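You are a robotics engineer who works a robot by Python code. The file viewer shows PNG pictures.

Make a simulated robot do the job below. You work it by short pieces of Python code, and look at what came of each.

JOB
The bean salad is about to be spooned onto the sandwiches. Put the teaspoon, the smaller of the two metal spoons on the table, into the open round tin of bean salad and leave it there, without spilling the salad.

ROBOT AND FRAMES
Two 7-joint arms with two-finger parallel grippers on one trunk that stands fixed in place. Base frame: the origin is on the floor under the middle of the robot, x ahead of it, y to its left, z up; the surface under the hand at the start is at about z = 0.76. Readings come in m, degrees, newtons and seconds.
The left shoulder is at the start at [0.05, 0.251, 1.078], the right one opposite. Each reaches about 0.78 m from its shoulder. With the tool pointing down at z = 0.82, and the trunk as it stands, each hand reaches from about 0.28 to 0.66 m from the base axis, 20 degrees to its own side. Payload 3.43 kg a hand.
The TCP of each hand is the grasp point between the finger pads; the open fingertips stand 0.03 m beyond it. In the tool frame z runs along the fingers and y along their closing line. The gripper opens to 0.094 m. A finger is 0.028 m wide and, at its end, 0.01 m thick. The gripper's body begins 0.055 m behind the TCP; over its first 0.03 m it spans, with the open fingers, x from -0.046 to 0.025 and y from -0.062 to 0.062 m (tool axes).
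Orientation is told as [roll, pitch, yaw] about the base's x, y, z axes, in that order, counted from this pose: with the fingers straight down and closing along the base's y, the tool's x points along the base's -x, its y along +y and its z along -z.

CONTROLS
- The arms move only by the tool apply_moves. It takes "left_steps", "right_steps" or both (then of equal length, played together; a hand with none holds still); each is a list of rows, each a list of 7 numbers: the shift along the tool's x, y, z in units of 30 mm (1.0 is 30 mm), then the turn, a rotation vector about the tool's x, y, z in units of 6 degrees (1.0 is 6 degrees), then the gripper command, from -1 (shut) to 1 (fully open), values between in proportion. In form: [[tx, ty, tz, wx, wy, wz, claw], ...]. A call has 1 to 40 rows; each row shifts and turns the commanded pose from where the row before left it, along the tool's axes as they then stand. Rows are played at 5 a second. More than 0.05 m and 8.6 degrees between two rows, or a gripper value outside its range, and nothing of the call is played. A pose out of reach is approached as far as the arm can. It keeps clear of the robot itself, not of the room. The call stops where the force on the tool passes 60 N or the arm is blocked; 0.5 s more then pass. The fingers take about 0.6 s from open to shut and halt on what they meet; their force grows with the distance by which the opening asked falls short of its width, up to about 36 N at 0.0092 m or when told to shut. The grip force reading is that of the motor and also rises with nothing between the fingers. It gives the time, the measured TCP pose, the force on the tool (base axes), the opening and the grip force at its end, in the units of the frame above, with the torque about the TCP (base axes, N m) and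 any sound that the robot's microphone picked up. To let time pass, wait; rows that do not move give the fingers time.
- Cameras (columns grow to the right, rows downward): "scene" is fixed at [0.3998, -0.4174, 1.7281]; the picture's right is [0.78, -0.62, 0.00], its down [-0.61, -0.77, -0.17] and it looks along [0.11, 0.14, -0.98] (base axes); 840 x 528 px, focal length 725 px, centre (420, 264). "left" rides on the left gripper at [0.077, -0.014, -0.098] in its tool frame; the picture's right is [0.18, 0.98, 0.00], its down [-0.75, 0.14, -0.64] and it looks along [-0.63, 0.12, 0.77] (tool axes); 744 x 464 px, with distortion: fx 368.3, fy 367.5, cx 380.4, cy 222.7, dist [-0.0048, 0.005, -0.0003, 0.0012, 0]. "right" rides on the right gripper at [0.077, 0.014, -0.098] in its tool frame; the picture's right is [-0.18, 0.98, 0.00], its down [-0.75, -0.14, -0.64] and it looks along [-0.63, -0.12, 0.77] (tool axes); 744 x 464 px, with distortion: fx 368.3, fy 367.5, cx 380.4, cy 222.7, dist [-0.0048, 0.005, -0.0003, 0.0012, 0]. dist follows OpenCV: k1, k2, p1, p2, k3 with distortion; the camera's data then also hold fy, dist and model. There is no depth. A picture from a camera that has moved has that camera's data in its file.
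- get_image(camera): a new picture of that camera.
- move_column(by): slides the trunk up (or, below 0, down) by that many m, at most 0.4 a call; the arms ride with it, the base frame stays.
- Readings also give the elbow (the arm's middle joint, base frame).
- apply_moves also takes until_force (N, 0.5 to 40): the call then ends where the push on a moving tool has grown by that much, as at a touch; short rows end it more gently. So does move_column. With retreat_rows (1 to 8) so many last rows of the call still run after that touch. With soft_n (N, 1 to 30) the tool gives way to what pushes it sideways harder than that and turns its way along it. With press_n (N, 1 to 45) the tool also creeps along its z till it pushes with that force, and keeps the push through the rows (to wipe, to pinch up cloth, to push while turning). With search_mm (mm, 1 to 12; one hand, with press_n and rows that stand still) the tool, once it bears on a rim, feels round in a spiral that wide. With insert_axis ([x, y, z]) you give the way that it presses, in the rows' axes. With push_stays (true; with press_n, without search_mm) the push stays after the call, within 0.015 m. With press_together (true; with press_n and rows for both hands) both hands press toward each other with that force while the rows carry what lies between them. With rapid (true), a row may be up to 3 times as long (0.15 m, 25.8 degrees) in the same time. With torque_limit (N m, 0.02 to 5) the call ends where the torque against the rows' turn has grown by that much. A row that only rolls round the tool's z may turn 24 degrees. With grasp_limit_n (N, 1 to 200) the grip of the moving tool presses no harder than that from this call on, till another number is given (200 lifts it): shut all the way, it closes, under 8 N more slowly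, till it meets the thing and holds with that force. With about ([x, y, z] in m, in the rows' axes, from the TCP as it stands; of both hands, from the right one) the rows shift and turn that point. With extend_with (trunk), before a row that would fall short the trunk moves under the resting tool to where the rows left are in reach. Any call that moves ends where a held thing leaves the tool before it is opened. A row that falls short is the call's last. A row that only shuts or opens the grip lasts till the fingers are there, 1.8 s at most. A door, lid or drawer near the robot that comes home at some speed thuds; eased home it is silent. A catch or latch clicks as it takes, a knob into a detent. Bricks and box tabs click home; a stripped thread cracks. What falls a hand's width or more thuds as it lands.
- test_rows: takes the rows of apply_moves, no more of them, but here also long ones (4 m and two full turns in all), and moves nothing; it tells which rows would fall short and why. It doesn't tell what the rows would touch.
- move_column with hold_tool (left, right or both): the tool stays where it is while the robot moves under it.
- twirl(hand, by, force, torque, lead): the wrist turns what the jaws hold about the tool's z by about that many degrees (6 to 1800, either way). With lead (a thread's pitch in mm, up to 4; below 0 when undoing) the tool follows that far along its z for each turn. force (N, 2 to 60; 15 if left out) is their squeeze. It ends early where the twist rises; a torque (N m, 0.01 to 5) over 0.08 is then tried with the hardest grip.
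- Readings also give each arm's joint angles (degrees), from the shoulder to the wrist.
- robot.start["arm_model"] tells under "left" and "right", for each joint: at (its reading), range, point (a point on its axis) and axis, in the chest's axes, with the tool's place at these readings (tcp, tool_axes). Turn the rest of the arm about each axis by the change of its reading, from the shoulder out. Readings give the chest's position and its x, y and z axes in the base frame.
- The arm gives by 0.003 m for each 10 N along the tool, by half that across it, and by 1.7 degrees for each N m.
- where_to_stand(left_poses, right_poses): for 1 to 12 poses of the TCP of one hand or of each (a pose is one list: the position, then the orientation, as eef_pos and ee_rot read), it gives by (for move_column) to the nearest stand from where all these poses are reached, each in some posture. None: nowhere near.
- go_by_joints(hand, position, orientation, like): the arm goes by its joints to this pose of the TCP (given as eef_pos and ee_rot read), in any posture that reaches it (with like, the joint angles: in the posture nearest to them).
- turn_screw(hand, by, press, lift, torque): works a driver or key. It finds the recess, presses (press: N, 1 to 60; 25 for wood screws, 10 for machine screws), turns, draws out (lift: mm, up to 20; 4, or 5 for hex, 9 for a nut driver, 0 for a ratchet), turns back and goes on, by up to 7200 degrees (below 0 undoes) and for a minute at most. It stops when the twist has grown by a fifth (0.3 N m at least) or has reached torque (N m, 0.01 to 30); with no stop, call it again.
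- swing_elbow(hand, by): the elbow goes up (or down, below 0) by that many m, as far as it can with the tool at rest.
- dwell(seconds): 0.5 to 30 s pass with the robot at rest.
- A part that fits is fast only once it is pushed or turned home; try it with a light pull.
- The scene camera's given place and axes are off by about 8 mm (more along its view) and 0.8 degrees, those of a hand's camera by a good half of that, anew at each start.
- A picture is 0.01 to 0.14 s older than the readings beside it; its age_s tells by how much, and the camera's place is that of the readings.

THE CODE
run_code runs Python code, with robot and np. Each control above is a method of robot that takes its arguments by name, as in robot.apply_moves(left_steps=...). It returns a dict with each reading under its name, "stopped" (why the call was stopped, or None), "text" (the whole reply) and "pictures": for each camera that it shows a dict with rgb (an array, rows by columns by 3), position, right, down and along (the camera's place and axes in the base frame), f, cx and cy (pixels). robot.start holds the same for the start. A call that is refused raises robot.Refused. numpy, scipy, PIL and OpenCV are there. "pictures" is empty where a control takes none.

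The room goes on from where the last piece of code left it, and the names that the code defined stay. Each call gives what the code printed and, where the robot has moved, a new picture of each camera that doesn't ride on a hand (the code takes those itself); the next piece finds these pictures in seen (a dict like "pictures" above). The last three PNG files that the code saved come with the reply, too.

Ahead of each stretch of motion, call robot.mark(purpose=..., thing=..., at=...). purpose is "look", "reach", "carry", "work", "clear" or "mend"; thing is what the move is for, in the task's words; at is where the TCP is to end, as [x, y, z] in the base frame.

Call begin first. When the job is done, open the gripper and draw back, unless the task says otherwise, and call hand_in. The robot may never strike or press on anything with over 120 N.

Request:
begin()

```text
The code runs in /workdir/runs/start0.
clock: 0.0
left_eef_pos: [0.4022, -0.0318, 1.049]
left_ee_rot: [0.1, 0.0, 0.1]
left_contact_force: [0.1, -0.3, 0.5]
left_wrist_torque: [0.02, -0.01, -0.01]
left_grip_width: 0.0942
left_grasp_force: 0.1
left_joint angles: [112.1, 2.0, -86.8, 78.0, -69.0, 98.1, -101.8]
left_elbow: [0.3255, 0.2441, 1.1901]
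right_eef_pos: [0.3116, -0.3466, 1.0558]
right_ee_rot: [-0.1, 0.1, 0.0]
right_contact_force: [0.3, -0.4, -0.1]
right_wrist_torque: [0.01, 0.0, -0.01]
right_grip_width: 0.0938
right_grasp_force: 0.1
right_joint angles: [4.0, 129.3, 11.3, 120.8, 131.4, -82.2, 30.5]
right_elbow: [0.0578, -0.4781, 1.2706]
trunk travel left (down, up): [-0.294, 0.138]
chest position: [-0.0002, -0.0005, 1.0781]
chest axes: [[1.0, 0.0, 0.0], [0.0, 1.0, 0.0], [0.0, 0.0, 1.0]]
at 0 s; pictures: scene
```

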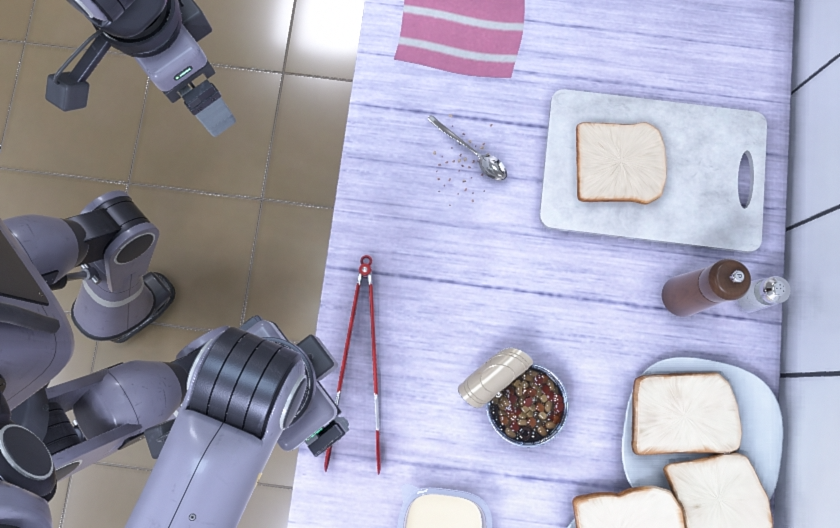

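```python
from PIL import Image
import cv2
print(robot.start.keys())
sc=robot.start['pictures']['scene']
print({k:v for k,v in sc.items() if k!='rgb'})
def pic(cam):
    r=robot.get_image(camera=cam)
    return r['pictures'][cam]
L=pic('left'); R=pic('right')
print({k:v for k,v in L.items() if k!='rgb'})
Image.fromarray(L['rgb']).save('L.png'); Image.fromarray(R['rgb']).save('R.png')
Image.fromarray(sc['rgb']).resize((1680,1056),Image.LANCZOS).save('S.png')
print(robot.start['arm_model'])
```

```text
dict_keys(['stopped', 'text', 'clock', 'left_eef_pos', 'left_ee_rot', 'left_contact_force', 'left_wrist_torque', 'left_grip_width', 'left_grasp_force', 'left_joint angles', 'left_elbow', 'right_eef_pos', 'right_ee_rot', 'right_contact_force', 'right_wrist_torque', 'right_grip_width', 'right_grasp_force', 'right_joint angles', 'right_elbow', 'trunk travel left (down, up)', 'chest position', 'chest axes', 'pictures', 'arm_model'])
{'position': array([ 0.3998, -0.4174,  1.7281]), 'right': array([ 0.7821, -0.6232,  0.    ]), 'down': array([-0.6139, -0.7703, -0.1726]), 'along': array([ 0.1075,  0.135 , -0.985 ]), 'f': 725.3, 'cx': 420.0, 'cy': 264.0, 'age_s': 0.069}
{'position': array([ 0.3261, -0.0455,  1.1477]), 'right': array([-0.1849,  0.9828, -0.0011]), 'down': array([0.7536, 0.1424, 0.6418]), 'along': array([ 0.6309,  0.1178, -0.7669]), 'f': 368.3, 'cx': 380.4, 'cy': 222.7, 'fy': 367.5, 'dist': array([-0.0048,  0.005 , -0.0003,  0.0012,  0.    ]), 'model': 'radial', 'age_s': 0.039}
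{'left': {'at': [112.1, 1.99, -86.83, 78.05, -69.02, 98.09, -101.78], 'range': [[-66.0, 170.0], [-23.0, 147.0], [-147.0, 147.0], [2.0, 144.0], [-164.0, 164.0], [-115.0, 115.0], [-172.0, 172.0]], 'point': [[0.05, 0.1867, 0.0], [0.05, 0.2511, 0.0], [0.1327, 0.2542, 0.0336], [0.3258, 0.2415, 0.1132], [0.3626, 0.157, 0.1333], [0.4023, -0.0327, 0.1609], [0.4023, -0.0327, 0.1059]], 'axis': [[0.0, -1.0, 0.0], [-0.3763, 0.0, 0.9265], [-0.926, -0.0348, -0.376], [0.3775, -0.0553, -0.9244], [-0.2029, 0.969, -0.1409], [0.9788, 0.2049, 0.0], [0.0, 0.0001, 1.0]], 'slides': [False, False, False, False, False, False, False], 'tcp': [0.4023, -0.0327, -0.0291], 'tool_axes': [[-1.0, -0.0008, 0.0], [-0.0008, 1.0, -0.0001], [0.0, -0.0001, -1.0]]}, 'right': {'at': [3.96, 129.33, 11.32, 120.76, 131.42, -82.21, 30.48], 'range': [[-66.0, 170.0], [-23.0, 147.0], [-147.0, 147.0], [2.0, 144.0], [-164.0, 164.0], [-115.0, 115.0], [-172.0, 172.0]], 'point': [[0.05, -0.1867, 0.0], [0.05, -0.2511, 0.0], [0.0461, -0.3202, 0.0565], [0.0563, -0.4788, 0.1926], [0.1442, -0.4445, 0.1932], [0.3114, -0.3461, 0.1668], [0.3115, -0.3461, 0.1118]], 'axis': [[0.0, -1.0, 0.0], [-0.9976, 0.0, -0.069], [-0.0437, -0.7735, 0.6323], [-0.2482, 0.6215, 0.7431], [0.854, 0.5025, -0.1351], [0.5071, -0.8619, 0.0], [0.0004, 0.0003, -1.0]], 'slides': [False, False, False, False, False, False, False], 'tcp': [0.3115, -0.3461, -0.0232], 'tool_axes': [[-1.0, 0.0002, -0.0004], [0.0002, 1.0, 0.0003], [0.0004, 0.0003, -1.0]]}}
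at 0 s; pictures: L.png, R.png, S.png
```

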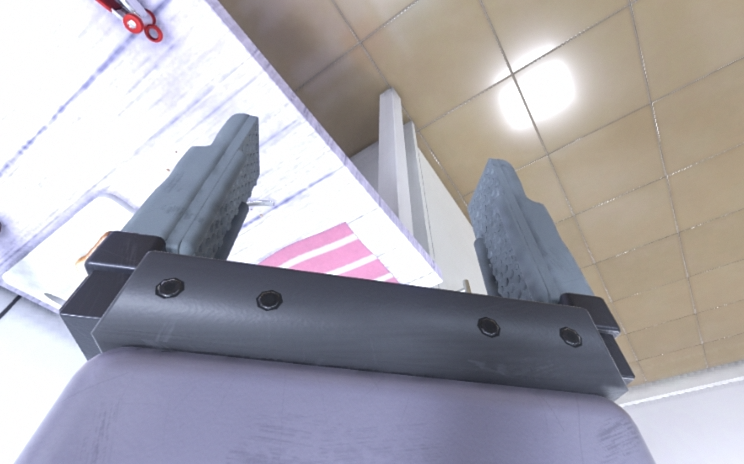

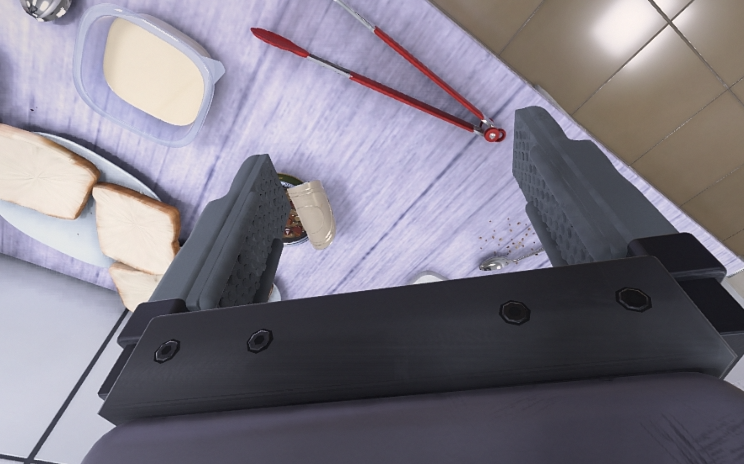

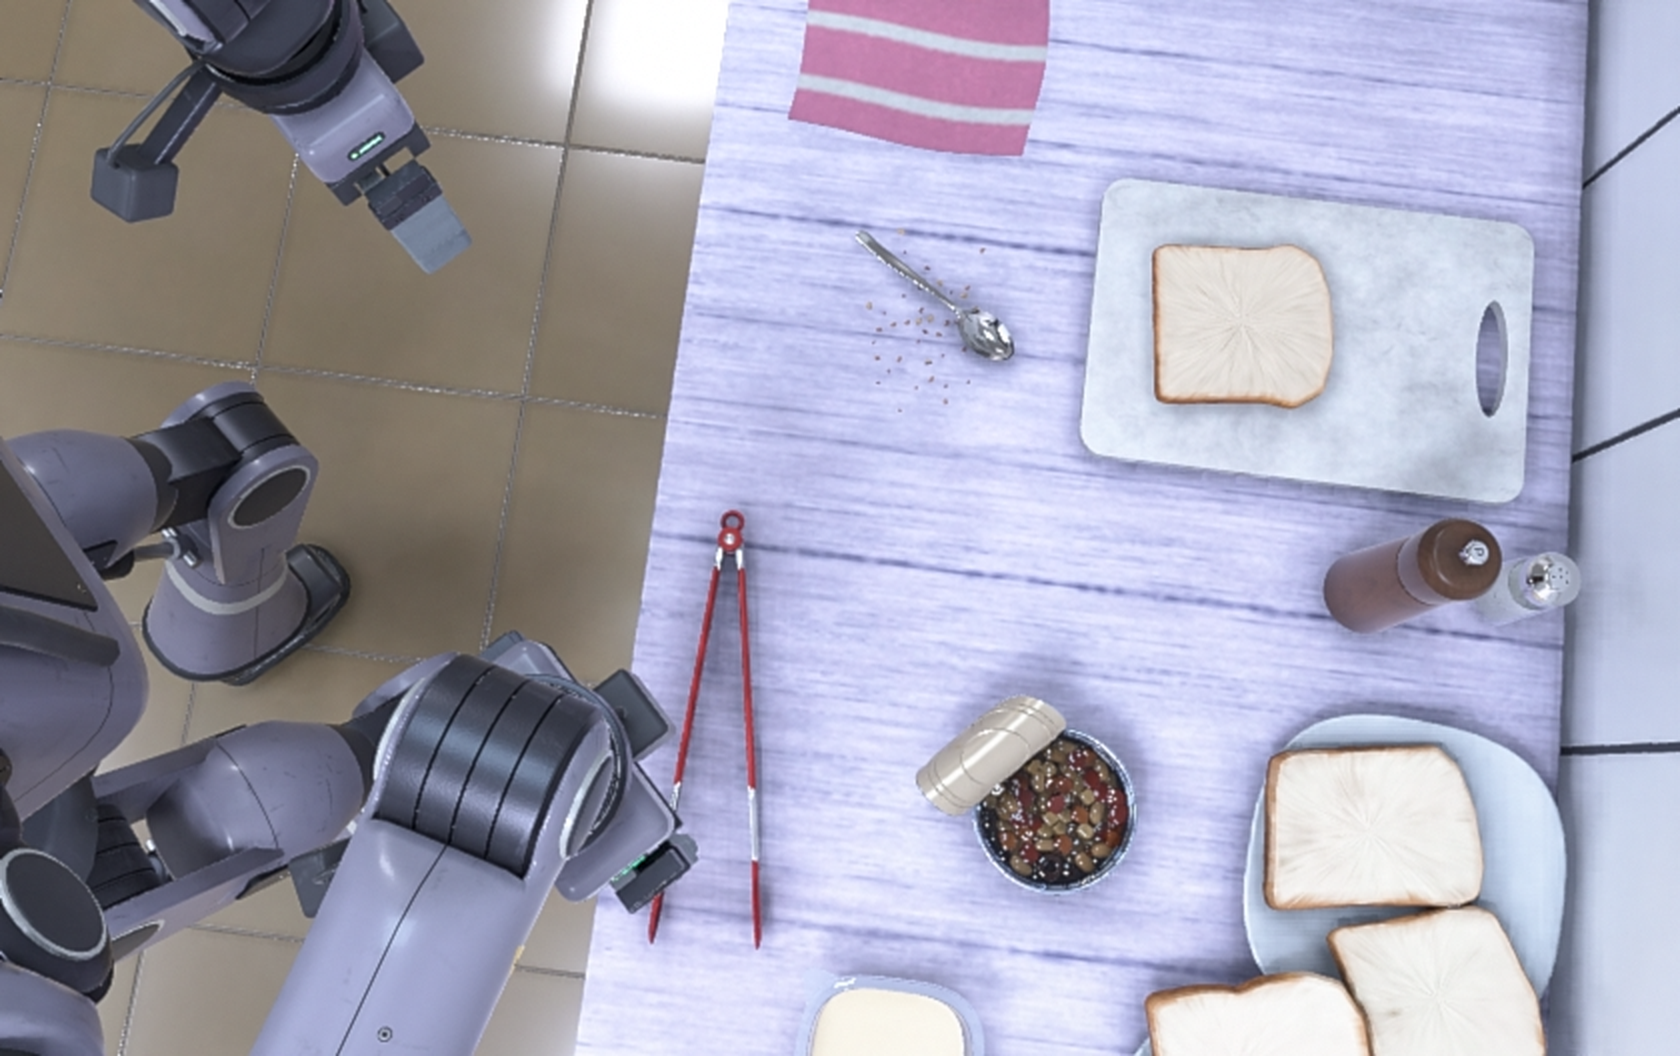

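```python
def ray(P,u,v):
    if 'dist' in P:
        K=np.array([[P['f'],0,P['cx']],[0,P['fy'],P['cy']],[0,0,1]])
        x,y=cv2.undistortPoints(np.array([[[u,v]]],float),K,np.array(P['dist']))[0,0]
    else:
        x=(u-P['cx'])/P['f'];y=(v-P['cy'])/P['f']
    d=P['along']+x*P['right']+y*P['down']
    return np.array(P['position']),d/np.linalg.norm(d)
def onz(P,u,v,z):
    o,d=ray(P,u,v); return o+d*(z-o[2])/d[2]
def proj(P,X):
    d=np.array(X)-P['position']; x=d@P['right']/(d@P['along']); y=d@P['down']/(d@P['along'])
    return np.array([P['cx']+P['f']*x,P['cy']+P.get('fy',P['f'])*y])
def tri(*obs):
    A=np.zeros((3,3));b=np.zeros(3);rs=[]
    for P,u,v in obs:
        o,d=ray(P,u,v);M=np.eye(3)-np.outer(d,d);A+=M;b+=M@o;rs.append((o,M))
    X=np.linalg.solve(A,b)
    return X,[np.linalg.norm(M@(X-o)) for o,M in rs]
def crop(P,box,s,name):
    im=Image.fromarray(P['rgb']).crop(box); im=im.resize((im.width*s,im.height*s),Image.LANCZOS); im.save(name)
np.set_printoptions(precision=4,suppress=True)
for n,(u,v) in dict(handle=(429,117),tip=(505,178),neck=(478,155),tin=(527,405),tongs=(366,261)).items():
    print(n,onz(sc,u,v,0.76))
print('R metal',onz(R,45,8,0.77), 'R tongs',onz(R,499,135,0.77), 'Rspoon',onz(R,479,266,0.77))
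print(tri((sc,366,261),(R,499,135),(L,154,33)))
crop(sc,(410,90,530,210),8,'a.png');crop(sc,(445,330,585,460),7,'b.png');crop(R,(0,0,372,300),3,'c.png')
```

```text
handle [ 0.646  -0.1286  0.76  ]
tip [ 0.6728 -0.2635  0.76  ]
neck [ 0.6646 -0.2146  0.76  ]
tin [ 0.4982 -0.5188  0.76  ]
tongs [ 0.4508 -0.2359  0.76  ]
R metal [ 0.2433 -0.6432  0.77  ] R tongs [ 0.4472 -0.2342  0.77  ] Rspoon [ 0.6606 -0.2592  0.77  ]
(array([ 0.4481, -0.2368,  0.7715]), [np.float64(0.0023681639509834673), np.float64(0.0028013651373531004), np.float64(0.0012462155172757298)])
at 0 s; pictures: a.png, b.png, c.png
```

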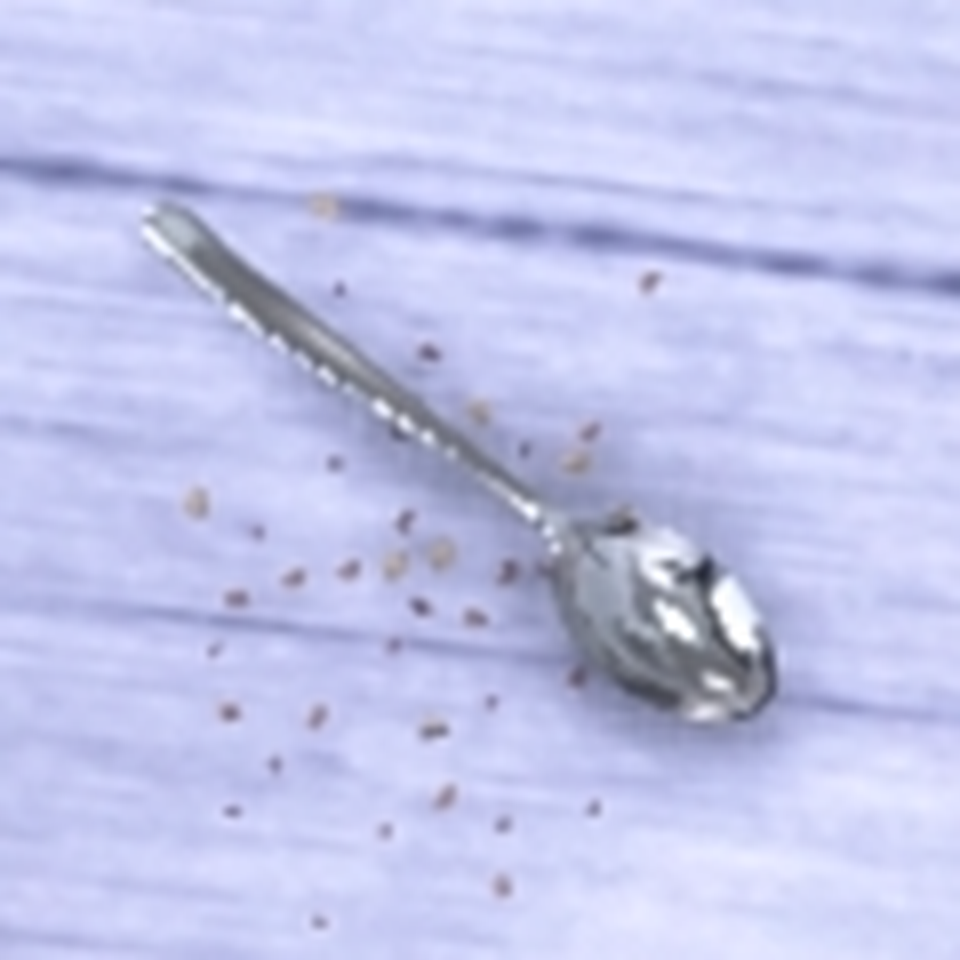

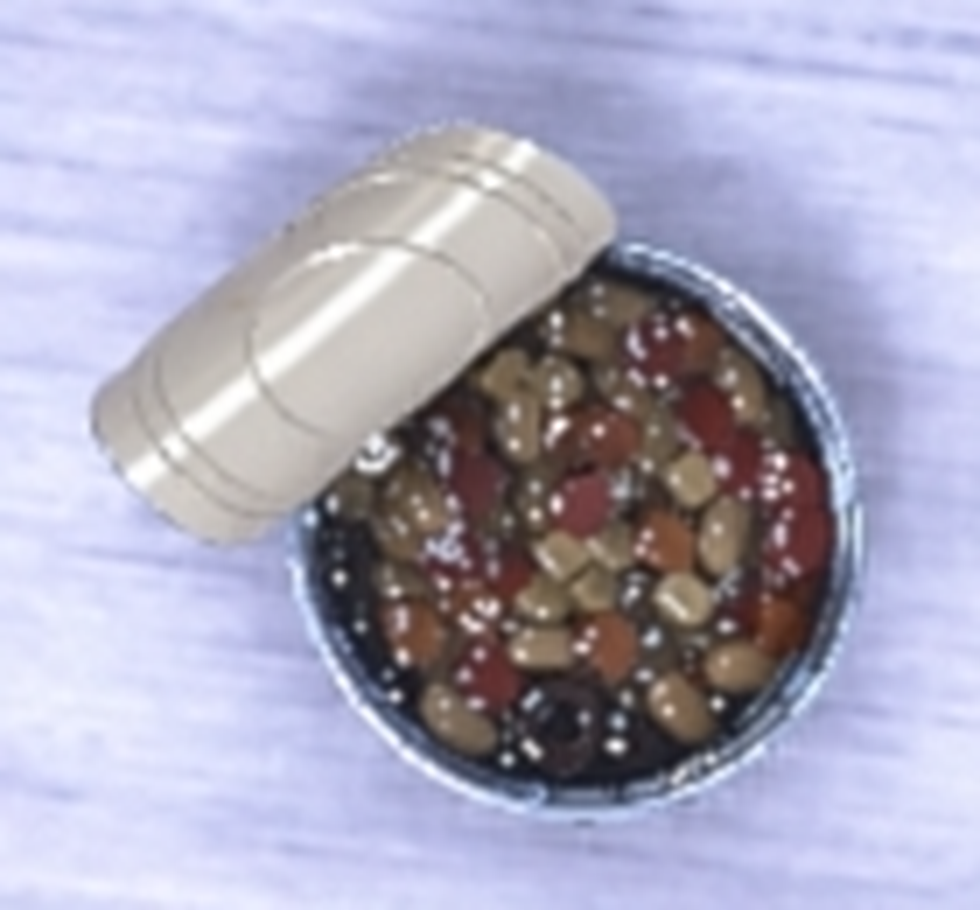

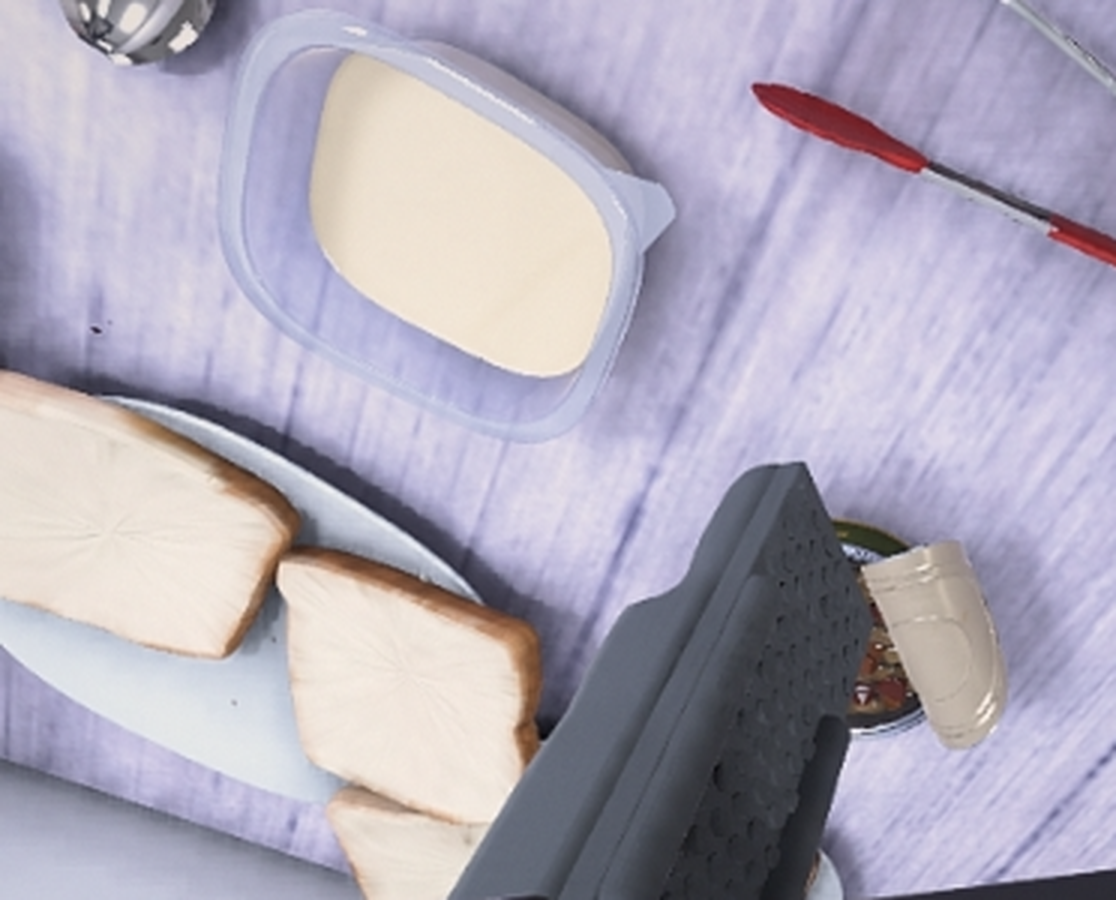

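```python
from scipy.spatial.transform import Rotation as Rot
print('other bowl', onz(R,20,2,0.77), onz(R,71,2,0.77), onz(R,45,22,0.77))
print('tea bowl w', np.linalg.norm(onz(sc,410+600/8,90+670/8,0.77)-onz(sc,410+710/8,90+545/8,0.77)))
crop(R,(255,155,355,265),9,'a.png');crop(R,(465,215,565,285),9,'b.png');crop(L,(225,170,305,235),10,'c.png')
for tilt in (0,5,8,10,12,15):
    Rb=Rot.from_euler('z',-79,degrees=True)*Rot.from_euler('x',tilt,degrees=True)
    z=Rb.apply([0,0,-1]); p=np.array([0.654,-0.17,0.763])-0.03*z
    e=Rb.as_euler('xyz',degrees=True)
    r=robot.where_to_stand(right_poses=[list(p)+list(e)])
    print(tilt,z,p,e,r['text'])
```

```text
other bowl [ 0.2352 -0.6617  0.77  ] [ 0.2433 -0.6166  0.77  ] [ 0.2532 -0.6519  0.77  ]
tea bowl w 0.02948767609385104
0 [ 0.  0. -1.] [ 0.654 -0.17   0.793] [  0.   0. -79.] by: None
5 [ 0.0856  0.0166 -0.9962] [ 0.6514 -0.1705  0.7929] [  5.   0. -79.] by: None
8 [ 0.1366  0.0266 -0.9903] [ 0.6499 -0.1708  0.7927] [  8.   0. -79.] by: None
10 [ 0.1705  0.0331 -0.9848] [ 0.6489 -0.171   0.7925] [ 10.   0. -79.] by: None
12 [ 0.2041  0.0397 -0.9781] [ 0.6479 -0.1712  0.7923] [ 12.  -0. -79.] by: None
15 [ 0.2541  0.0494 -0.9659] [ 0.6464 -0.1715  0.792 ] [ 15.   0. -79.] by: -0.1
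at 0 s; pictures: scene, a.png, b.png, c.png
```

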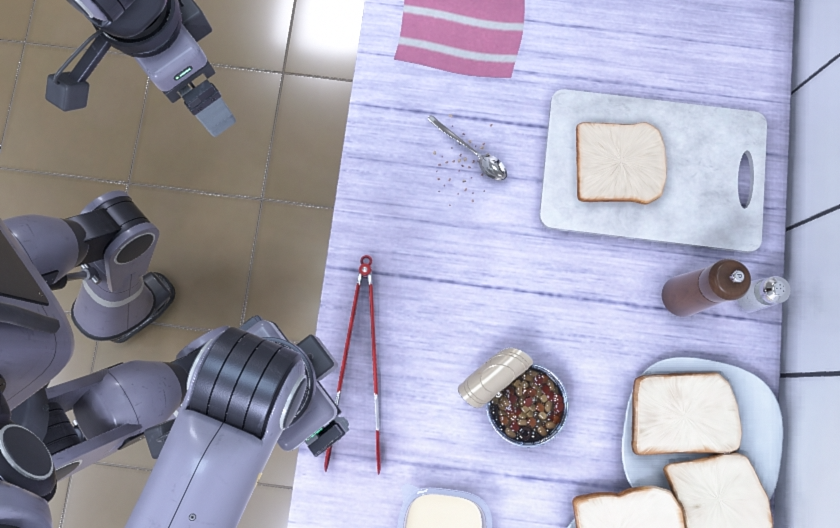

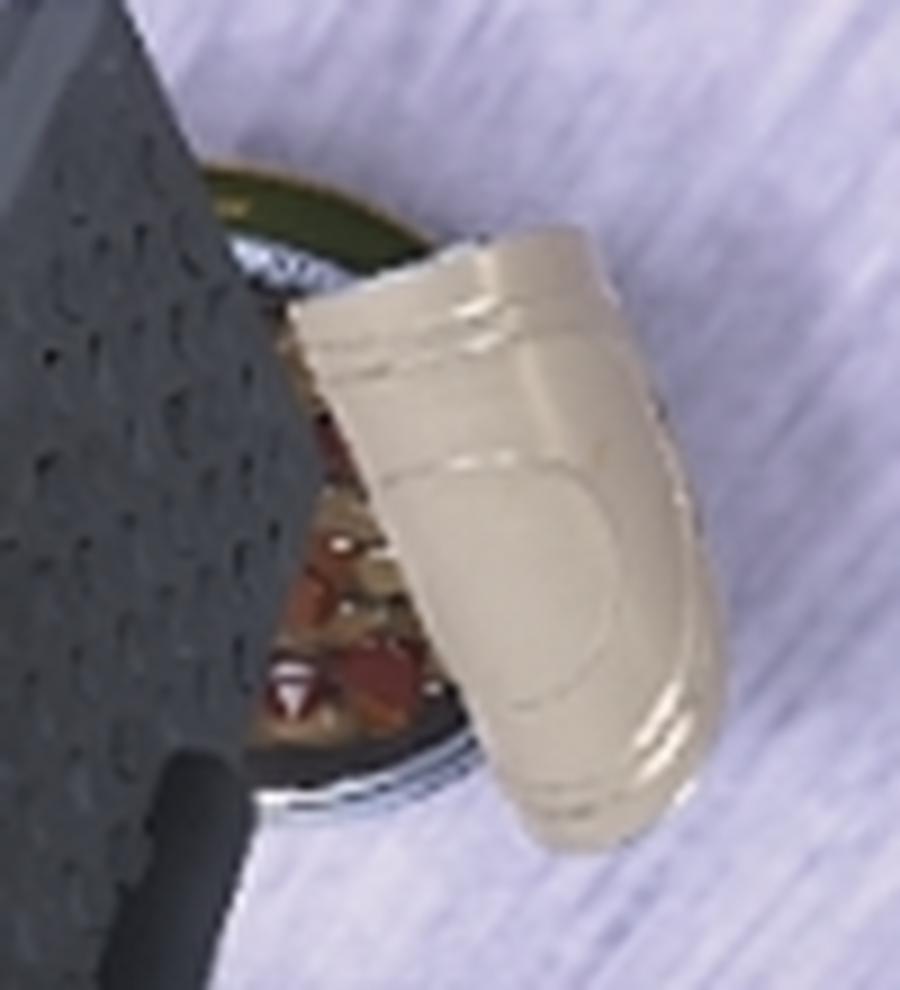

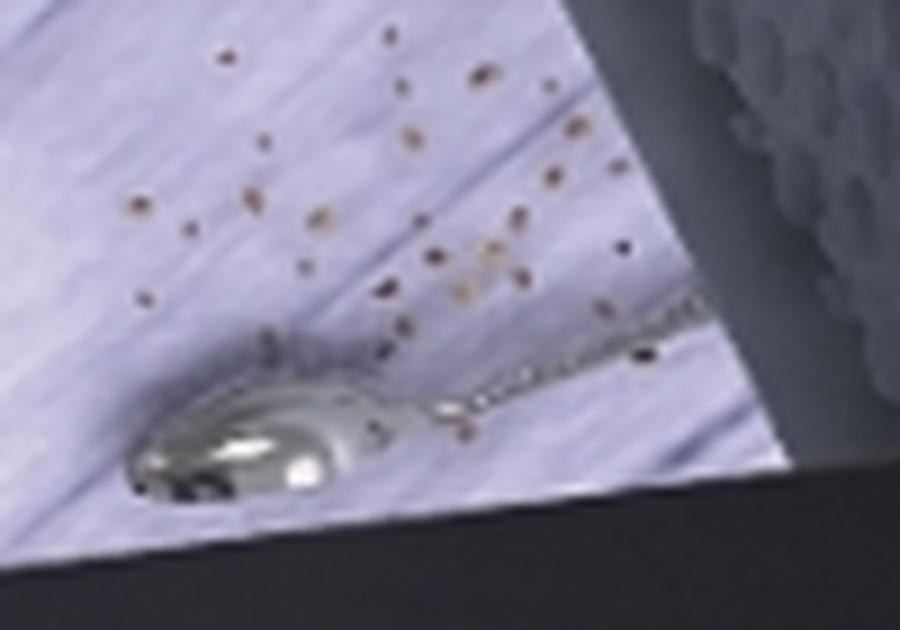

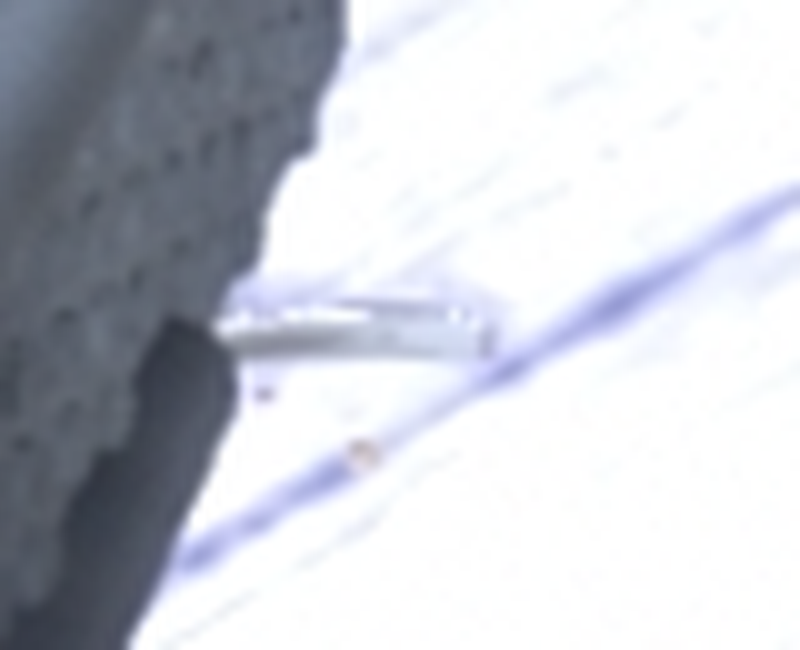

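```python
S8=lambda a,b:(sc,410+a/8,90+b/8)
R9=lambda a,b:(R,465+a/9,215+b/9)
cr=[(320,922),(502,887),(594,808),(503,825),(445,797),(385,831),(232,811),(275,765),(230,712),(317,717),(434,730),(196,502),(236,598),(293,578),(348,570),(396,566),(441,553),(421,607),(476,617),(510,572),(405,521),(335,463),(428,352),(577,678)]
for c in cr:
    X=onz(*S8(*c),0.76); p=(proj(R,X)-[465,215])*9
    print(c,X,p.round())
```

```text
(320, 922) [ 0.5888 -0.2463  0.76  ] [191.  87.]
(502, 887) [ 0.6172 -0.261   0.76  ] [ 98. 232.]
(594, 808) [ 0.6385 -0.26    0.76  ] [107. 324.]
(503, 825) [ 0.6243 -0.2526  0.76  ] [151. 257.]
(445, 797) [ 0.6196 -0.2425  0.76  ] [215. 228.]
(385, 831) [ 0.6077 -0.2407  0.76  ] [226. 172.]
(232, 811) [ 0.5893 -0.2215  0.76  ] [354.  68.]
(275, 765) [ 0.6003 -0.2197  0.76  ] [363. 119.]
(230, 712) [ 0.6002 -0.2075  0.76  ] [443. 107.]
(317, 717) [ 0.6114 -0.2176  0.76  ] [375. 169.]
(434, 730) [ 0.6257 -0.232   0.76  ] [281. 246.]
(196, 502) [ 0.6193 -0.1743  0.76  ] [653. 168.]
(236, 598) [ 0.6138 -0.1922  0.76  ] [539. 158.]
(293, 578) [ 0.6238 -0.1955  0.76  ] [513. 207.]
(348, 570) [ 0.6322 -0.2004  0.76  ] [479. 249.]
(396, 566) [ 0.6392 -0.205   0.76  ] [448. 283.]
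(441, 553) [ 0.6468 -0.208   0.76  ] [427. 318.]
(421, 607) [ 0.6379 -0.2135  0.76  ] [395. 285.]
(476, 617) [ 0.6442 -0.2208  0.76  ] [348. 318.]
(510, 572) [ 0.654  -0.2182  0.76  ] [363. 357.]
(405, 521) [ 0.6455 -0.1996  0.76  ] [479. 306.]
(335, 463) [ 0.6427 -0.1839  0.76  ] [580. 281.]
(428, 352) [ 0.6681 -0.1782  0.76  ] [603. 385.]
(577, 678) [ 0.651  -0.2402  0.76  ] [228. 361.]
at 0 s; pictures: none, as the robot has not moved
```

```python
m=[((320,922),(226,57)),((502,887),(138,206)),((594,808),(145,299)),((503,825),(190,230)),((445,797),(253,200)),((232,811),(390,37)),((230,712),(483,75)),((317,717),(412,138)),((236,598),(578,127)),((348,570),(519,217)),((421,607),(435,257)),((476,617),(387,289)),((335,463),(623,247)),((428,352),(644,355)),((405,521),(522,277)),((590,430),(465,432))]
for a,b in m: 
    X,e=tri(S8(*a),R9(*b)); print(X,np.round(e,4))
print('tip',tri(S8(762,705),R9(130,482)))
print('neck',tri(S8(530,512),R9(450,410)))
L10=lambda a,b:(L,225+a/10,170+b/10)
print('end',tri(S8(152,213),L10(492,337)),'crumb',tri(S8(323,205),L10(362,455)),tri(S8(339,289),L10(265,393)))
S7=lambda a,b:(sc,445+a/7,330+b/7)
Ra=lambda a,b:(R,255+a/9,155+b/9)
def circ(P):
    P=np.array(P)[:,:2];A=np.c_[2*P,np.ones(len(P))];s=np.linalg.lstsq(A,(P**2).sum(1),rcond=None)[0]
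    return s[:2],np.sqrt(s[2]+s[:2]@s[:2])
rim=[(640,243),(760,305),(838,410),(864,530),(828,672),(720,785),(580,822),(440,785),(335,680),(292,550)]
for z in (0.78,0.79,0.80,0.81):
    c,r=circ([onz(*S7(*p),z) for p in rim]); print(z,c,r,[round(np.linalg.norm(onz(*Ra(*p),z)[:2]-c),4) for p in [(260,820),(380,803),(480,760),(235,235),(350,280)]])
print('lid ends',tri(S7(92,420),Ra(580,232)),tri(S7(615,220),Ra(550,850)),tri(S7(230,545),Ra(295,305)))
```

```text
[ 0.5902 -0.2421  0.7523] [0.0028 0.0028]
[ 0.6186 -0.2566  0.7533] [0.0032 0.0032]
[ 0.6401 -0.2557  0.7534] [0.0032 0.0032]
[ 0.6258 -0.2482  0.7532] [0.0031 0.0031]
[ 0.6211 -0.2381  0.7531] [0.0031 0.0031]
[ 0.5905 -0.2171  0.7527] [0.0029 0.0029]
[ 0.6013 -0.2027  0.7525] [0.0032 0.0032]
[ 0.6127 -0.213   0.7525] [0.003 0.003]
[ 0.615  -0.1873  0.7529] [0.0032 0.0032]
[ 0.6336 -0.1954  0.7524] [0.0033 0.0033]
[ 0.6392 -0.2088  0.7535] [0.0033 0.0033]
[ 0.6458 -0.2161  0.7529] [0.0032 0.0032]
[ 0.6441 -0.1783  0.7521] [0.0036 0.0036]
[ 0.6696 -0.173   0.753 ] [0.0035 0.0035]
[ 0.6469 -0.1946  0.7532] [0.0035 0.0035]
[ 0.6829 -0.2019  0.7533] [0.0035 0.0035]
tip (array([ 0.6715, -0.2612,  0.7651]), [np.float64(0.003450717990972203), np.float64(0.003450717990972079)])
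neck (array([ 0.6613, -0.2097,  0.7673]), [np.float64(0.0037882292507599377), np.float64(0.0037882292507599507)])
end (array([ 0.6456, -0.1289,  0.755 ]), [np.float64(0.002826914514953712), np.float64(0.002826914514953784)]) crumb (array([ 0.6702, -0.1465,  0.7544]), [np.float64(0.0029637295487009384), np.float64(0.00296372954870098)]) (array([ 0.663 , -0.1598,  0.7527]), [np.float64(0.0029234531785126434), np.float64(0.0029234531785125337)])
0.78 [ 0.4966 -0.5169] 0.05278193736885464 [np.float64(0.0634), np.float64(0.063), np.float64(0.0624), np.float64(0.0473), np.float64(0.0479)]
0.79 [ 0.4955 -0.5159] 0.05222522460259998 [np.float64(0.0552), np.float64(0.0561), np.float64(0.0573), np.float64(0.0532), np.float64(0.0535)]
0.8 [ 0.4945 -0.5148] 0.051668511836337645 [np.float64(0.0472), np.float64(0.0497), np.float64(0.053), np.float64(0.0591), np.float64(0.0592)]
0.81 [ 0.4935 -0.5138] 0.05111179907008259 [np.float64(0.0395), np.float64(0.044), np.float64(0.0496), np.float64(0.065), np.float64(0.065)]
lid ends (array([ 0.4397, -0.4414,  0.8151]), [np.float64(0.004925772065054355), np.float64(0.004925772065054418)]) (array([ 0.5335, -0.4722,  0.8219]), [np.float64(0.00441187563240303), np.float64(0.004411875632403146)]) (array([ 0.444 , -0.476 ,  0.8163]), [np.float64(0.0021327854466542348), np.float64(0.0021327854466542113)])
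at 0 s; pictures: none, as the robot has not moved
```

```python
from scipy.spatial.transform import Slerp
R0=Rot.from_matrix(np.diag([-1.,1,-1]))
def Rt(e): return Rot.from_euler('xyz',e,degrees=True)*R0
def eul(r): return (r*R0.inv()).as_euler('xyz',degrees=True)
claw=lambda w: float(np.clip(2*w/0.094-1,-1,1))
def rows_from(p,r,poses):
    out=[];p=np.array(p,float)
    for q,s,g in poses:
        out.append([float(x) for x in list(r.inv().apply(np.array(q)-p)/0.03)+list((r.inv()*s).as_rotvec(degrees=True)/6)+[g]]);p=np.array(q);r=s
    return out
def line(p,r,g,q,s,h,n,ease=True):
    sl=Slerp([0,1],Rot.concatenate([r,s]));o=[]
    for i in range(1,n+1):
        t=i/n
        if ease: t=0.5*t+0.5*(3*t*t-2*t**3)
        t=min(t,1)
        o.append((np.array(p)+(np.array(q)-np.array(p))*t,sl(t),g+(h-g)*t))
    return o
def st(r):
    global cur,P_,R_
    cur=r;P_=np.array(r['right_eef_pos']);R_=Rt(r['right_ee_rot'])
    print('stopped',r['stopped'],{k:r[k] for k in r if k.startswith('right') or k.startswith('chest p')})
robot.mark(purpose='reach',thing='teaspoon',at=[0.646,-0.172,0.786])
st(robot.move_column(by=-0.10))
R1=pic('right')
rows=rows_from(P_,R_,line(P_,R_,1,[0.43,-0.31,0.935],Rt([5,0,-52]),0.9,9))
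t=robot.test_rows(right_steps=rows);print(t['text'])
Image.fromarray(R1['rgb']).save('a.png')
```

```text
stopped None {'right_eef_pos': [0.312, -0.3462, 0.9549], 'right_ee_rot': [-0.1, 0.0, 0.0], 'right_contact_force': [0.8, 0.0, -0.2], 'right_wrist_torque': [-0.01, -0.01, 0.0], 'right_grip_width': 0.0938, 'right_grasp_force': 0.1, 'right_joint angles': [3.9, 129.2, 11.4, 120.8, 131.3, -82.2, 30.6], 'right_elbow': [0.0594, -0.4782, 1.171], 'chest position': [-0.0006, 0.0011, 0.978]}
every row is in reach
at 2 s; pictures: scene, a.png
```

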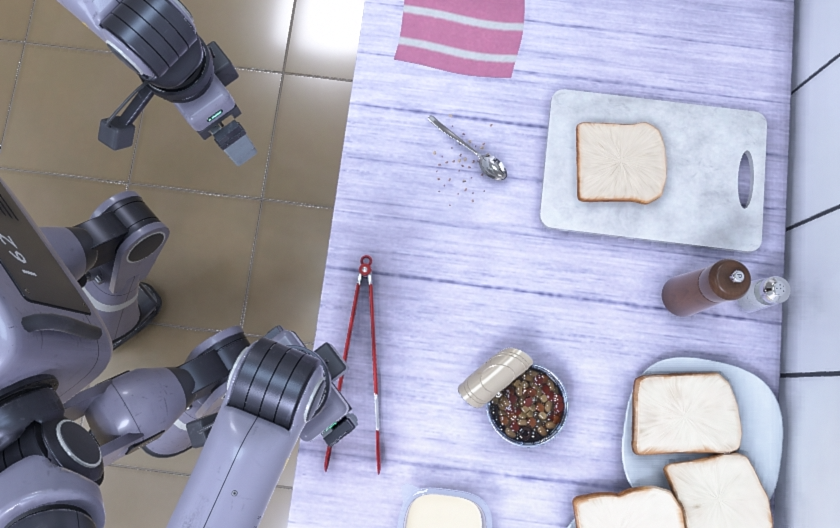

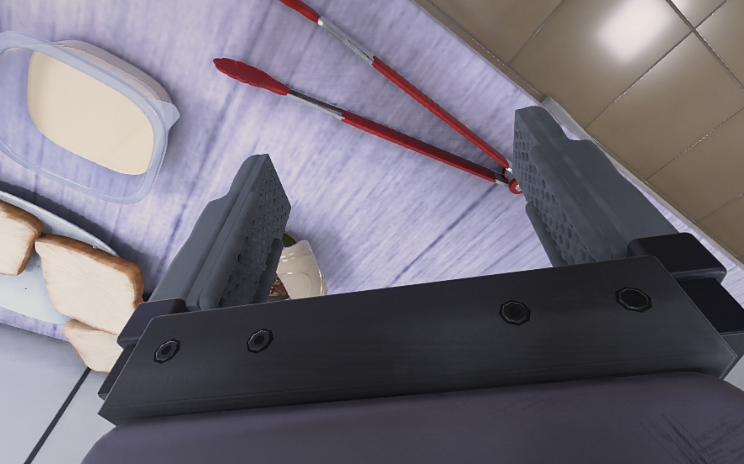

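```python
def campose(p,r):
    return dict(position=np.array(p)+r.apply([0.077,0.014,-0.098]),right=r.apply([-0.18,0.98,0]),down=r.apply([-0.75,-0.14,-0.64]),along=r.apply([-0.63,-0.12,0.77]),f=368.3,cx=380.4,cy=222.7)
pm,rm=np.array([0.425,-0.315,0.945]),Rt([5,-8,-48])
C=campose(pm,rm);print(proj(C,[0.495,-0.515,0.79]),proj(C,[0.51,-0.565,0.79]),proj(C,[0.24,-0.64,0.77]))
for tilt in (11,12,13,14,15,16):
  for pit in (0,-6):
    rg=Rt([tilt,pit,-79]);z=rg.apply([0,0,1]);pg=np.array([0.654,-0.171,0.758])-0.03*z
    ps=line(P_,R_,1,pm,rm,0.9,9)+line(pm,rm,0.9,pg-0.05*z,rg,-0.2,12)+line(pg-0.05*z,rg,-0.2,pg,rg,-0.2,5)
    print(tilt,pit,robot.test_rows(right_steps=rows_from(P_,R_,ps))['text'])
```

```text
[317.9786 250.8556] [310.9818 279.7936] [ 16.1683 240.4349]
11 0 right hand would fall short: row 17, 18, 19, 20, 21, 23, 25 (row 17: joint 1, 2 at its end (1 is at the shoulder); short by 0.023 m and 3.0 degrees; another posture of the arm reaches the last pose; with extend_with the robot looks for a place from which the rows are in reach)
11 -6 right hand would fall short: row 17, 18, 19, 20, 21, 23, 25 (row 17: joint 1, 2 at its end (1 is at the shoulder); short by 0.03 m and 3.0 degrees; another posture of the arm reaches the last pose; with extend_with the robot looks for a place from which the rows are in reach)
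12 0 right hand would fall short: row 17, 18, 19, 20, 21, 23, 24, 25 (row 17: joint 1, 2 at its end (1 is at the shoulder); short by 0.02 m and 2.0 degrees; another posture of the arm reaches the last pose; with extend_with the robot looks for a place from which the rows are in reach)
12 -6 right hand would fall short: row 17, 18, 19, 20, 21, 23, 25 (row 17: joint 1, 2 at its end (1 is at the shoulder); short by 0.028 m and 3.0 degrees; another posture of the arm reaches the last pose; with extend_with the robot looks for a place from which the rows are in reach)
13 0 right hand would fall short: row 17, 18, 19, 20, 21, 23, 24, 25 (row 17: joint 1, 2 at its end (1 is at the shoulder); short by 0.017 m and 2.0 degrees; another posture of the arm reaches the last pose; with extend_with the robot looks for a place from which the rows are in reach)
13 -6 right hand would fall short: row 17, 18, 19, 20, 21, 23, 25 (row 17: joint 1, 2 at its end (1 is at the shoulder); short by 0.025 m and 3.0 degrees; another posture of the arm reaches the last pose; with extend_with the robot looks for a place from which the rows are in reach)
14 0 right hand would fall short: row 17, 18, 19, 20, 21, 23, 24, 25 (row 17: joint 1, 2 at its end (1 is at the shoulder); short by 0.014 m and 1.0 degrees; another posture of the arm reaches the last pose; with extend_with the robot looks for a place from which the rows are in reach)
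14 -6 right hand would fall short: row 17, 18, 19, 20, 21, 23, 24, 25 (row 17: joint 1, 2 at its end (1 is at the shoulder); short by 0.022 m and 2.0 degrees; another posture of the arm reaches the last pose; with extend_with the robot looks for a place from which the rows are in reach)
15 0 right hand would fall short: row 17, 18, 19, 20, 21, 23, 24, 25 (row 17: joint 1, 2 at its end (1 is at the shoulder); short by 0.01 m and 1.0 degrees; another posture of the arm reaches the last pose; with extend_with the robot looks for a place from which the rows are in reach)
15 -6 right hand would fall short: row 17, 18, 19, 20, 21, 23, 24, 25 (row 17: joint 1, 2 at its end (1 is at the shoulder); short by 0.019 m and 2.0 degrees; another posture of the arm reaches the last pose; with extend_with the robot looks for a place from which the rows are in reach)
16 0 right hand would fall short: row 17, 18, 19, 20, 21, 23, 24, 25 (row 17: joint 1, 2 at its end (1 is at the shoulder); short by 0.007 m and 1.0 degrees; another posture of the arm reaches the last pose; with extend_with the robot looks for a place from which the rows are in reach)
16 -6 right hand would fall short: row 17, 18, 19, 20, 21, 23, 24, 25 (row 17: joint 1, 2 at its end (1 is at the shoulder); short by 0.016 m and 2.0 degrees; another posture of the arm reaches the last pose; with extend_with the robot looks for a place from which the rows are in reach)
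at 2 s; pictures: scene
```

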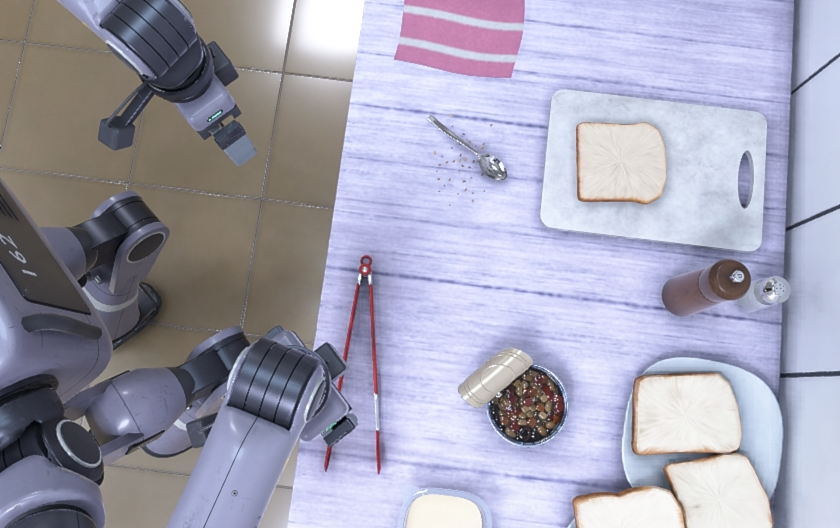

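```python
from scipy.optimize import least_squares
AM=robot.start['arm_model']['right'];q0=np.array(AM['at']);lim=np.array(AM['range'])
PT=np.array(AM['point']);AX=np.array(AM['axis']);AX/=np.linalg.norm(AX,axis=1)[:,None]
TA=np.array(AM['tool_axes']).T
def rod(a,t):
    K=np.array([[0,-a[2],a[1]],[a[2],0,-a[0]],[-a[1],a[0],0]]);return np.eye(3)+np.sin(t)*K+(1-np.cos(t))*K@K
def fk(q,ch=None):
    ch=np.array(cur['chest position']) if ch is None else ch
    M=np.eye(3);t=np.zeros(3);pts=[]
    for i in range(7):
        pts.append(M@PT[i]+t+ch)
        Q=rod(AX[i],np.radians(q[i]-q0[i]));t=t+M@(PT[i]-Q@PT[i]);M=M@Q
    return M@np.array(AM['tcp'])+t+ch,M@TA,np.array(pts)
def ik(p,r,qs):
    Mr=r.as_matrix()
    def f(q):
        x,M,_=fk(q);return np.r_[(x-p)*1000,(M-Mr).ravel()*150,(q-qs)*0.003]
    s=least_squares(f,np.clip(qs,lim[:,0]+3.1,lim[:,1]-3.1),bounds=(lim[:,0]+3,lim[:,1]-3),max_nfev=80)
    return s.x,np.linalg.norm(s.fun[:12])
qc=np.array(cur['right_joint angles'])
def evalpath(qa,qb):
    X=np.array([fk(qa+(qb-qa)*t)[0] for t in np.linspace(0,1,21)]);d=X[-1]-X[0];d/=np.linalg.norm(d)
    dev=np.linalg.norm((X-X[0])-np.outer((X-X[0])@d,d),axis=1).max()
    return round(dev,3),round(X[:,2].min(),3),round(np.linalg.norm(np.diff(X,axis=0),axis=1).sum(),3)
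rng=np.random.default_rng(0)
rg=Rt([14,-4,-79]);z=rg.apply([0,0,1]);pg=np.array([0.654,-0.171,0.758])-0.03*z
for name,p,r in (('mid',pm,rm),('pre',np.array([0.60,-0.19,0.88]),rg),('grasp',pg,rg)):
    res=[]
    for k in range(25):
        q,e=ik(p,r,rng.uniform(lim[:,0],lim[:,1]))
        if e<1: res.append((evalpath(qc,q),q.round(),fk(q)[2][3].round(3)))
    print(name)
    for x in sorted(res,key=lambda a:a[0][2])[:14]: print([float(v) for v in x[0]],x[1],x[2])
```

```text
mid
[0.007, 0.945, 0.119] [-25. 133.  35. 106. 120. -76.  85.] [ 0.153 -0.461  1.161]
[0.007, 0.945, 0.119] [-46. 122.  65. 106. 107. -92.  92.] [ 0.179 -0.494  1.092]
[0.082, 0.905, 0.259] [  96.   59.  -67.  106.   92. -112.   95.] [ 0.219 -0.494  1.003]
[0.074, 0.895, 0.271] [ 132.   59. -112.  106.  105.  -93.   92.] [ 0.182 -0.495  1.085]
[0.065, 0.89, 0.304] [ 150.   51. -137.  106.  115.  -81.   87.] [ 0.16  -0.474  1.14 ]
[0.168, 0.945, 0.622] [ -17.  144.   20.  106.  -48.   65. -103.] [ 0.14  -0.419  1.206]
[0.21, 0.945, 0.706] [-33. 127.  47. 106. -67.  83. -92.] [ 0.164 -0.48   1.13 ]
[0.231, 0.939, 0.736] [ 96.  59. -67. 106. -88. 112. -85.] [ 0.219 -0.494  1.003]
[0.222, 0.939, 0.74] [118.  60. -95. 106. -80. 100. -86.] [ 0.195 -0.499  1.054]
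[0.216, 0.938, 0.752] [ 129.   59. -109.  106.  -75.   95.  -88.] [ 0.184 -0.496  1.079]
pre
[0.132, 0.814, 0.516] [ 109.   24. -107.   65.   99.  -79.  119.] [ 0.317 -0.353  1.062]
[0.117, 0.806, 0.52] [ 117.   20. -124.   65.  114.  -70.  116.] [ 0.308 -0.336  1.099]
[0.115, 0.805, 0.522] [ 119.   19. -127.   65.  116.  -68.  115.] [ 0.307 -0.333  1.104]
[0.142, 0.818, 0.522] [102.  25. -95.  65.  90. -85. 119.] [ 0.322 -0.357  1.036]
[0.147, 0.82, 0.527] [ 99.  25. -88.  65.  85. -88. 119.] [ 0.324 -0.358  1.021]
[0.165, 0.824, 0.55] [ 87.  23. -66.  65.  67. -99. 116.] [ 0.331 -0.347  0.971]
[0.169, 0.825, 0.557] [  84.   21.  -60.   65.   62. -102.  115.] [ 0.333 -0.341  0.959]
[0.189, 0.828, 0.588] [  75.   13.  -38.   65.   41. -111.  107.] [ 0.336 -0.307  0.917]
[0.311, 0.871, 0.799] [  80.   18.  -50.   65. -127.  106.  -68.] [ 0.335 -0.329  0.939]
[0.317, 0.871, 0.804] [  75.   14.  -39.   65. -138.  111.  -73.] [ 0.336 -0.308  0.918]
[0.301, 0.87, 0.811] [  90.   24.  -72.   65. -108.   96.  -63.] [ 0.33  -0.352  0.986]
[0.296, 0.869, 0.822] [ 96.  25. -83.  65. -99.  91. -61.] [ 0.326 -0.357  1.009]
[0.284, 0.867, 0.847] [ 106.   24. -102.   65.  -85.   81.  -61.] [ 0.319 -0.355  1.051]
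[0.274, 0.863, 0.867] [ 113.   22. -115.   65.  -74.   74.  -62.] [ 0.313 -0.346  1.08 ]
grasp
[0.159, 0.711, 0.633] [  99.   12. -116.   45.  104.  -68.  111.] [ 0.342 -0.292  1.015]
[0.15, 0.7, 0.639] [ 103.    9. -128.   45.  116.  -63.  109.] [ 0.341 -0.281  1.032]
[0.179, 0.728, 0.64] [ 90.  14. -92.  45.  83. -77. 111.] [ 0.343 -0.301  0.978]
[0.206, 0.743, 0.671] [ 80.  11. -64.  45.  58. -87. 108.] [ 0.341 -0.292  0.933]
[0.206, 0.743, 0.672] [ 79.  11. -64.  45.  57. -87. 107.] [ 0.341 -0.291  0.933]
[0.251, 0.757, 0.75] [ 69.  -0. -23.  45.  17. -97.  94.] [ 0.333 -0.241  0.886]
[0.297, 0.761, 0.849] [ 67. -12.   7.  45. -14. -97.  82.] [ 0.325 -0.19   0.882]
[0.308, 0.761, 0.875] [ 67. -14.  13.  45. -20. -97.  80.] [ 0.324 -0.18   0.884]
[0.344, 0.778, 0.905] [  79.   11.  -63.   45. -123.   87.  -73.] [ 0.341 -0.291  0.933]
[0.319, 0.77, 0.919] [  94.   13. -102.   45.  -88.   73.  -69.] [ 0.343 -0.299  0.994]
[0.312, 0.766, 0.924] [  97.   12. -112.   45.  -79.   69.  -69.] [ 0.343 -0.294  1.009]
[0.309, 0.765, 0.926] [  99.   12. -115.   45.  -76.   68.  -69.] [ 0.343 -0.292  1.014]
[0.292, 0.751, 0.929] [ 104.    8. -132.   45.  -59.   62.  -72.] [ 0.34  -0.277  1.037]
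[0.336, 0.762, 0.956] [ 69. -20.  28.  45. -35. -94.  74.] [ 0.32  -0.157  0.895]
at 2 s; pictures: none, as the robot has not moved
```

```python
qm,e=ik(pm,rm,np.array([115,60,-90,106,99,-102,94.]));print(qm,e,evalpath(qc,qm))
st(robot.go_by_joints(hand='right',position=[float(v) for v in pm],orientation=[5,-8,-48],like=[float(v) for v in qm]))
R2=pic('right');crop(R2,(0,0,744,464),2,'a.png')
```

```text
[ 114.4148   60.5436  -90.4324  106.421    99.2137 -102.0704   93.9254] 3.0830131801105486e-05 (np.float64(0.079), np.float64(0.9), np.float64(0.263))
stopped None {'right_eef_pos': [0.4252, -0.3145, 0.9445], 'right_ee_rot': [4.8, -8.2, -47.9], 'right_contact_force': [0.3, 0.1, -0.4], 'right_wrist_torque': [0.0, -0.01, 0.02], 'right_grip_width': 0.0938, 'right_grasp_force': 0.1, 'right_joint angles': [116.8, 60.4, -93.6, 106.8, 99.9, -100.8, 94.0], 'right_elbow': [0.197, -0.4993, 1.0498], 'chest position': [-0.0006, 0.0012, 0.9782]}
at 6 s; pictures: scene, a.png
```

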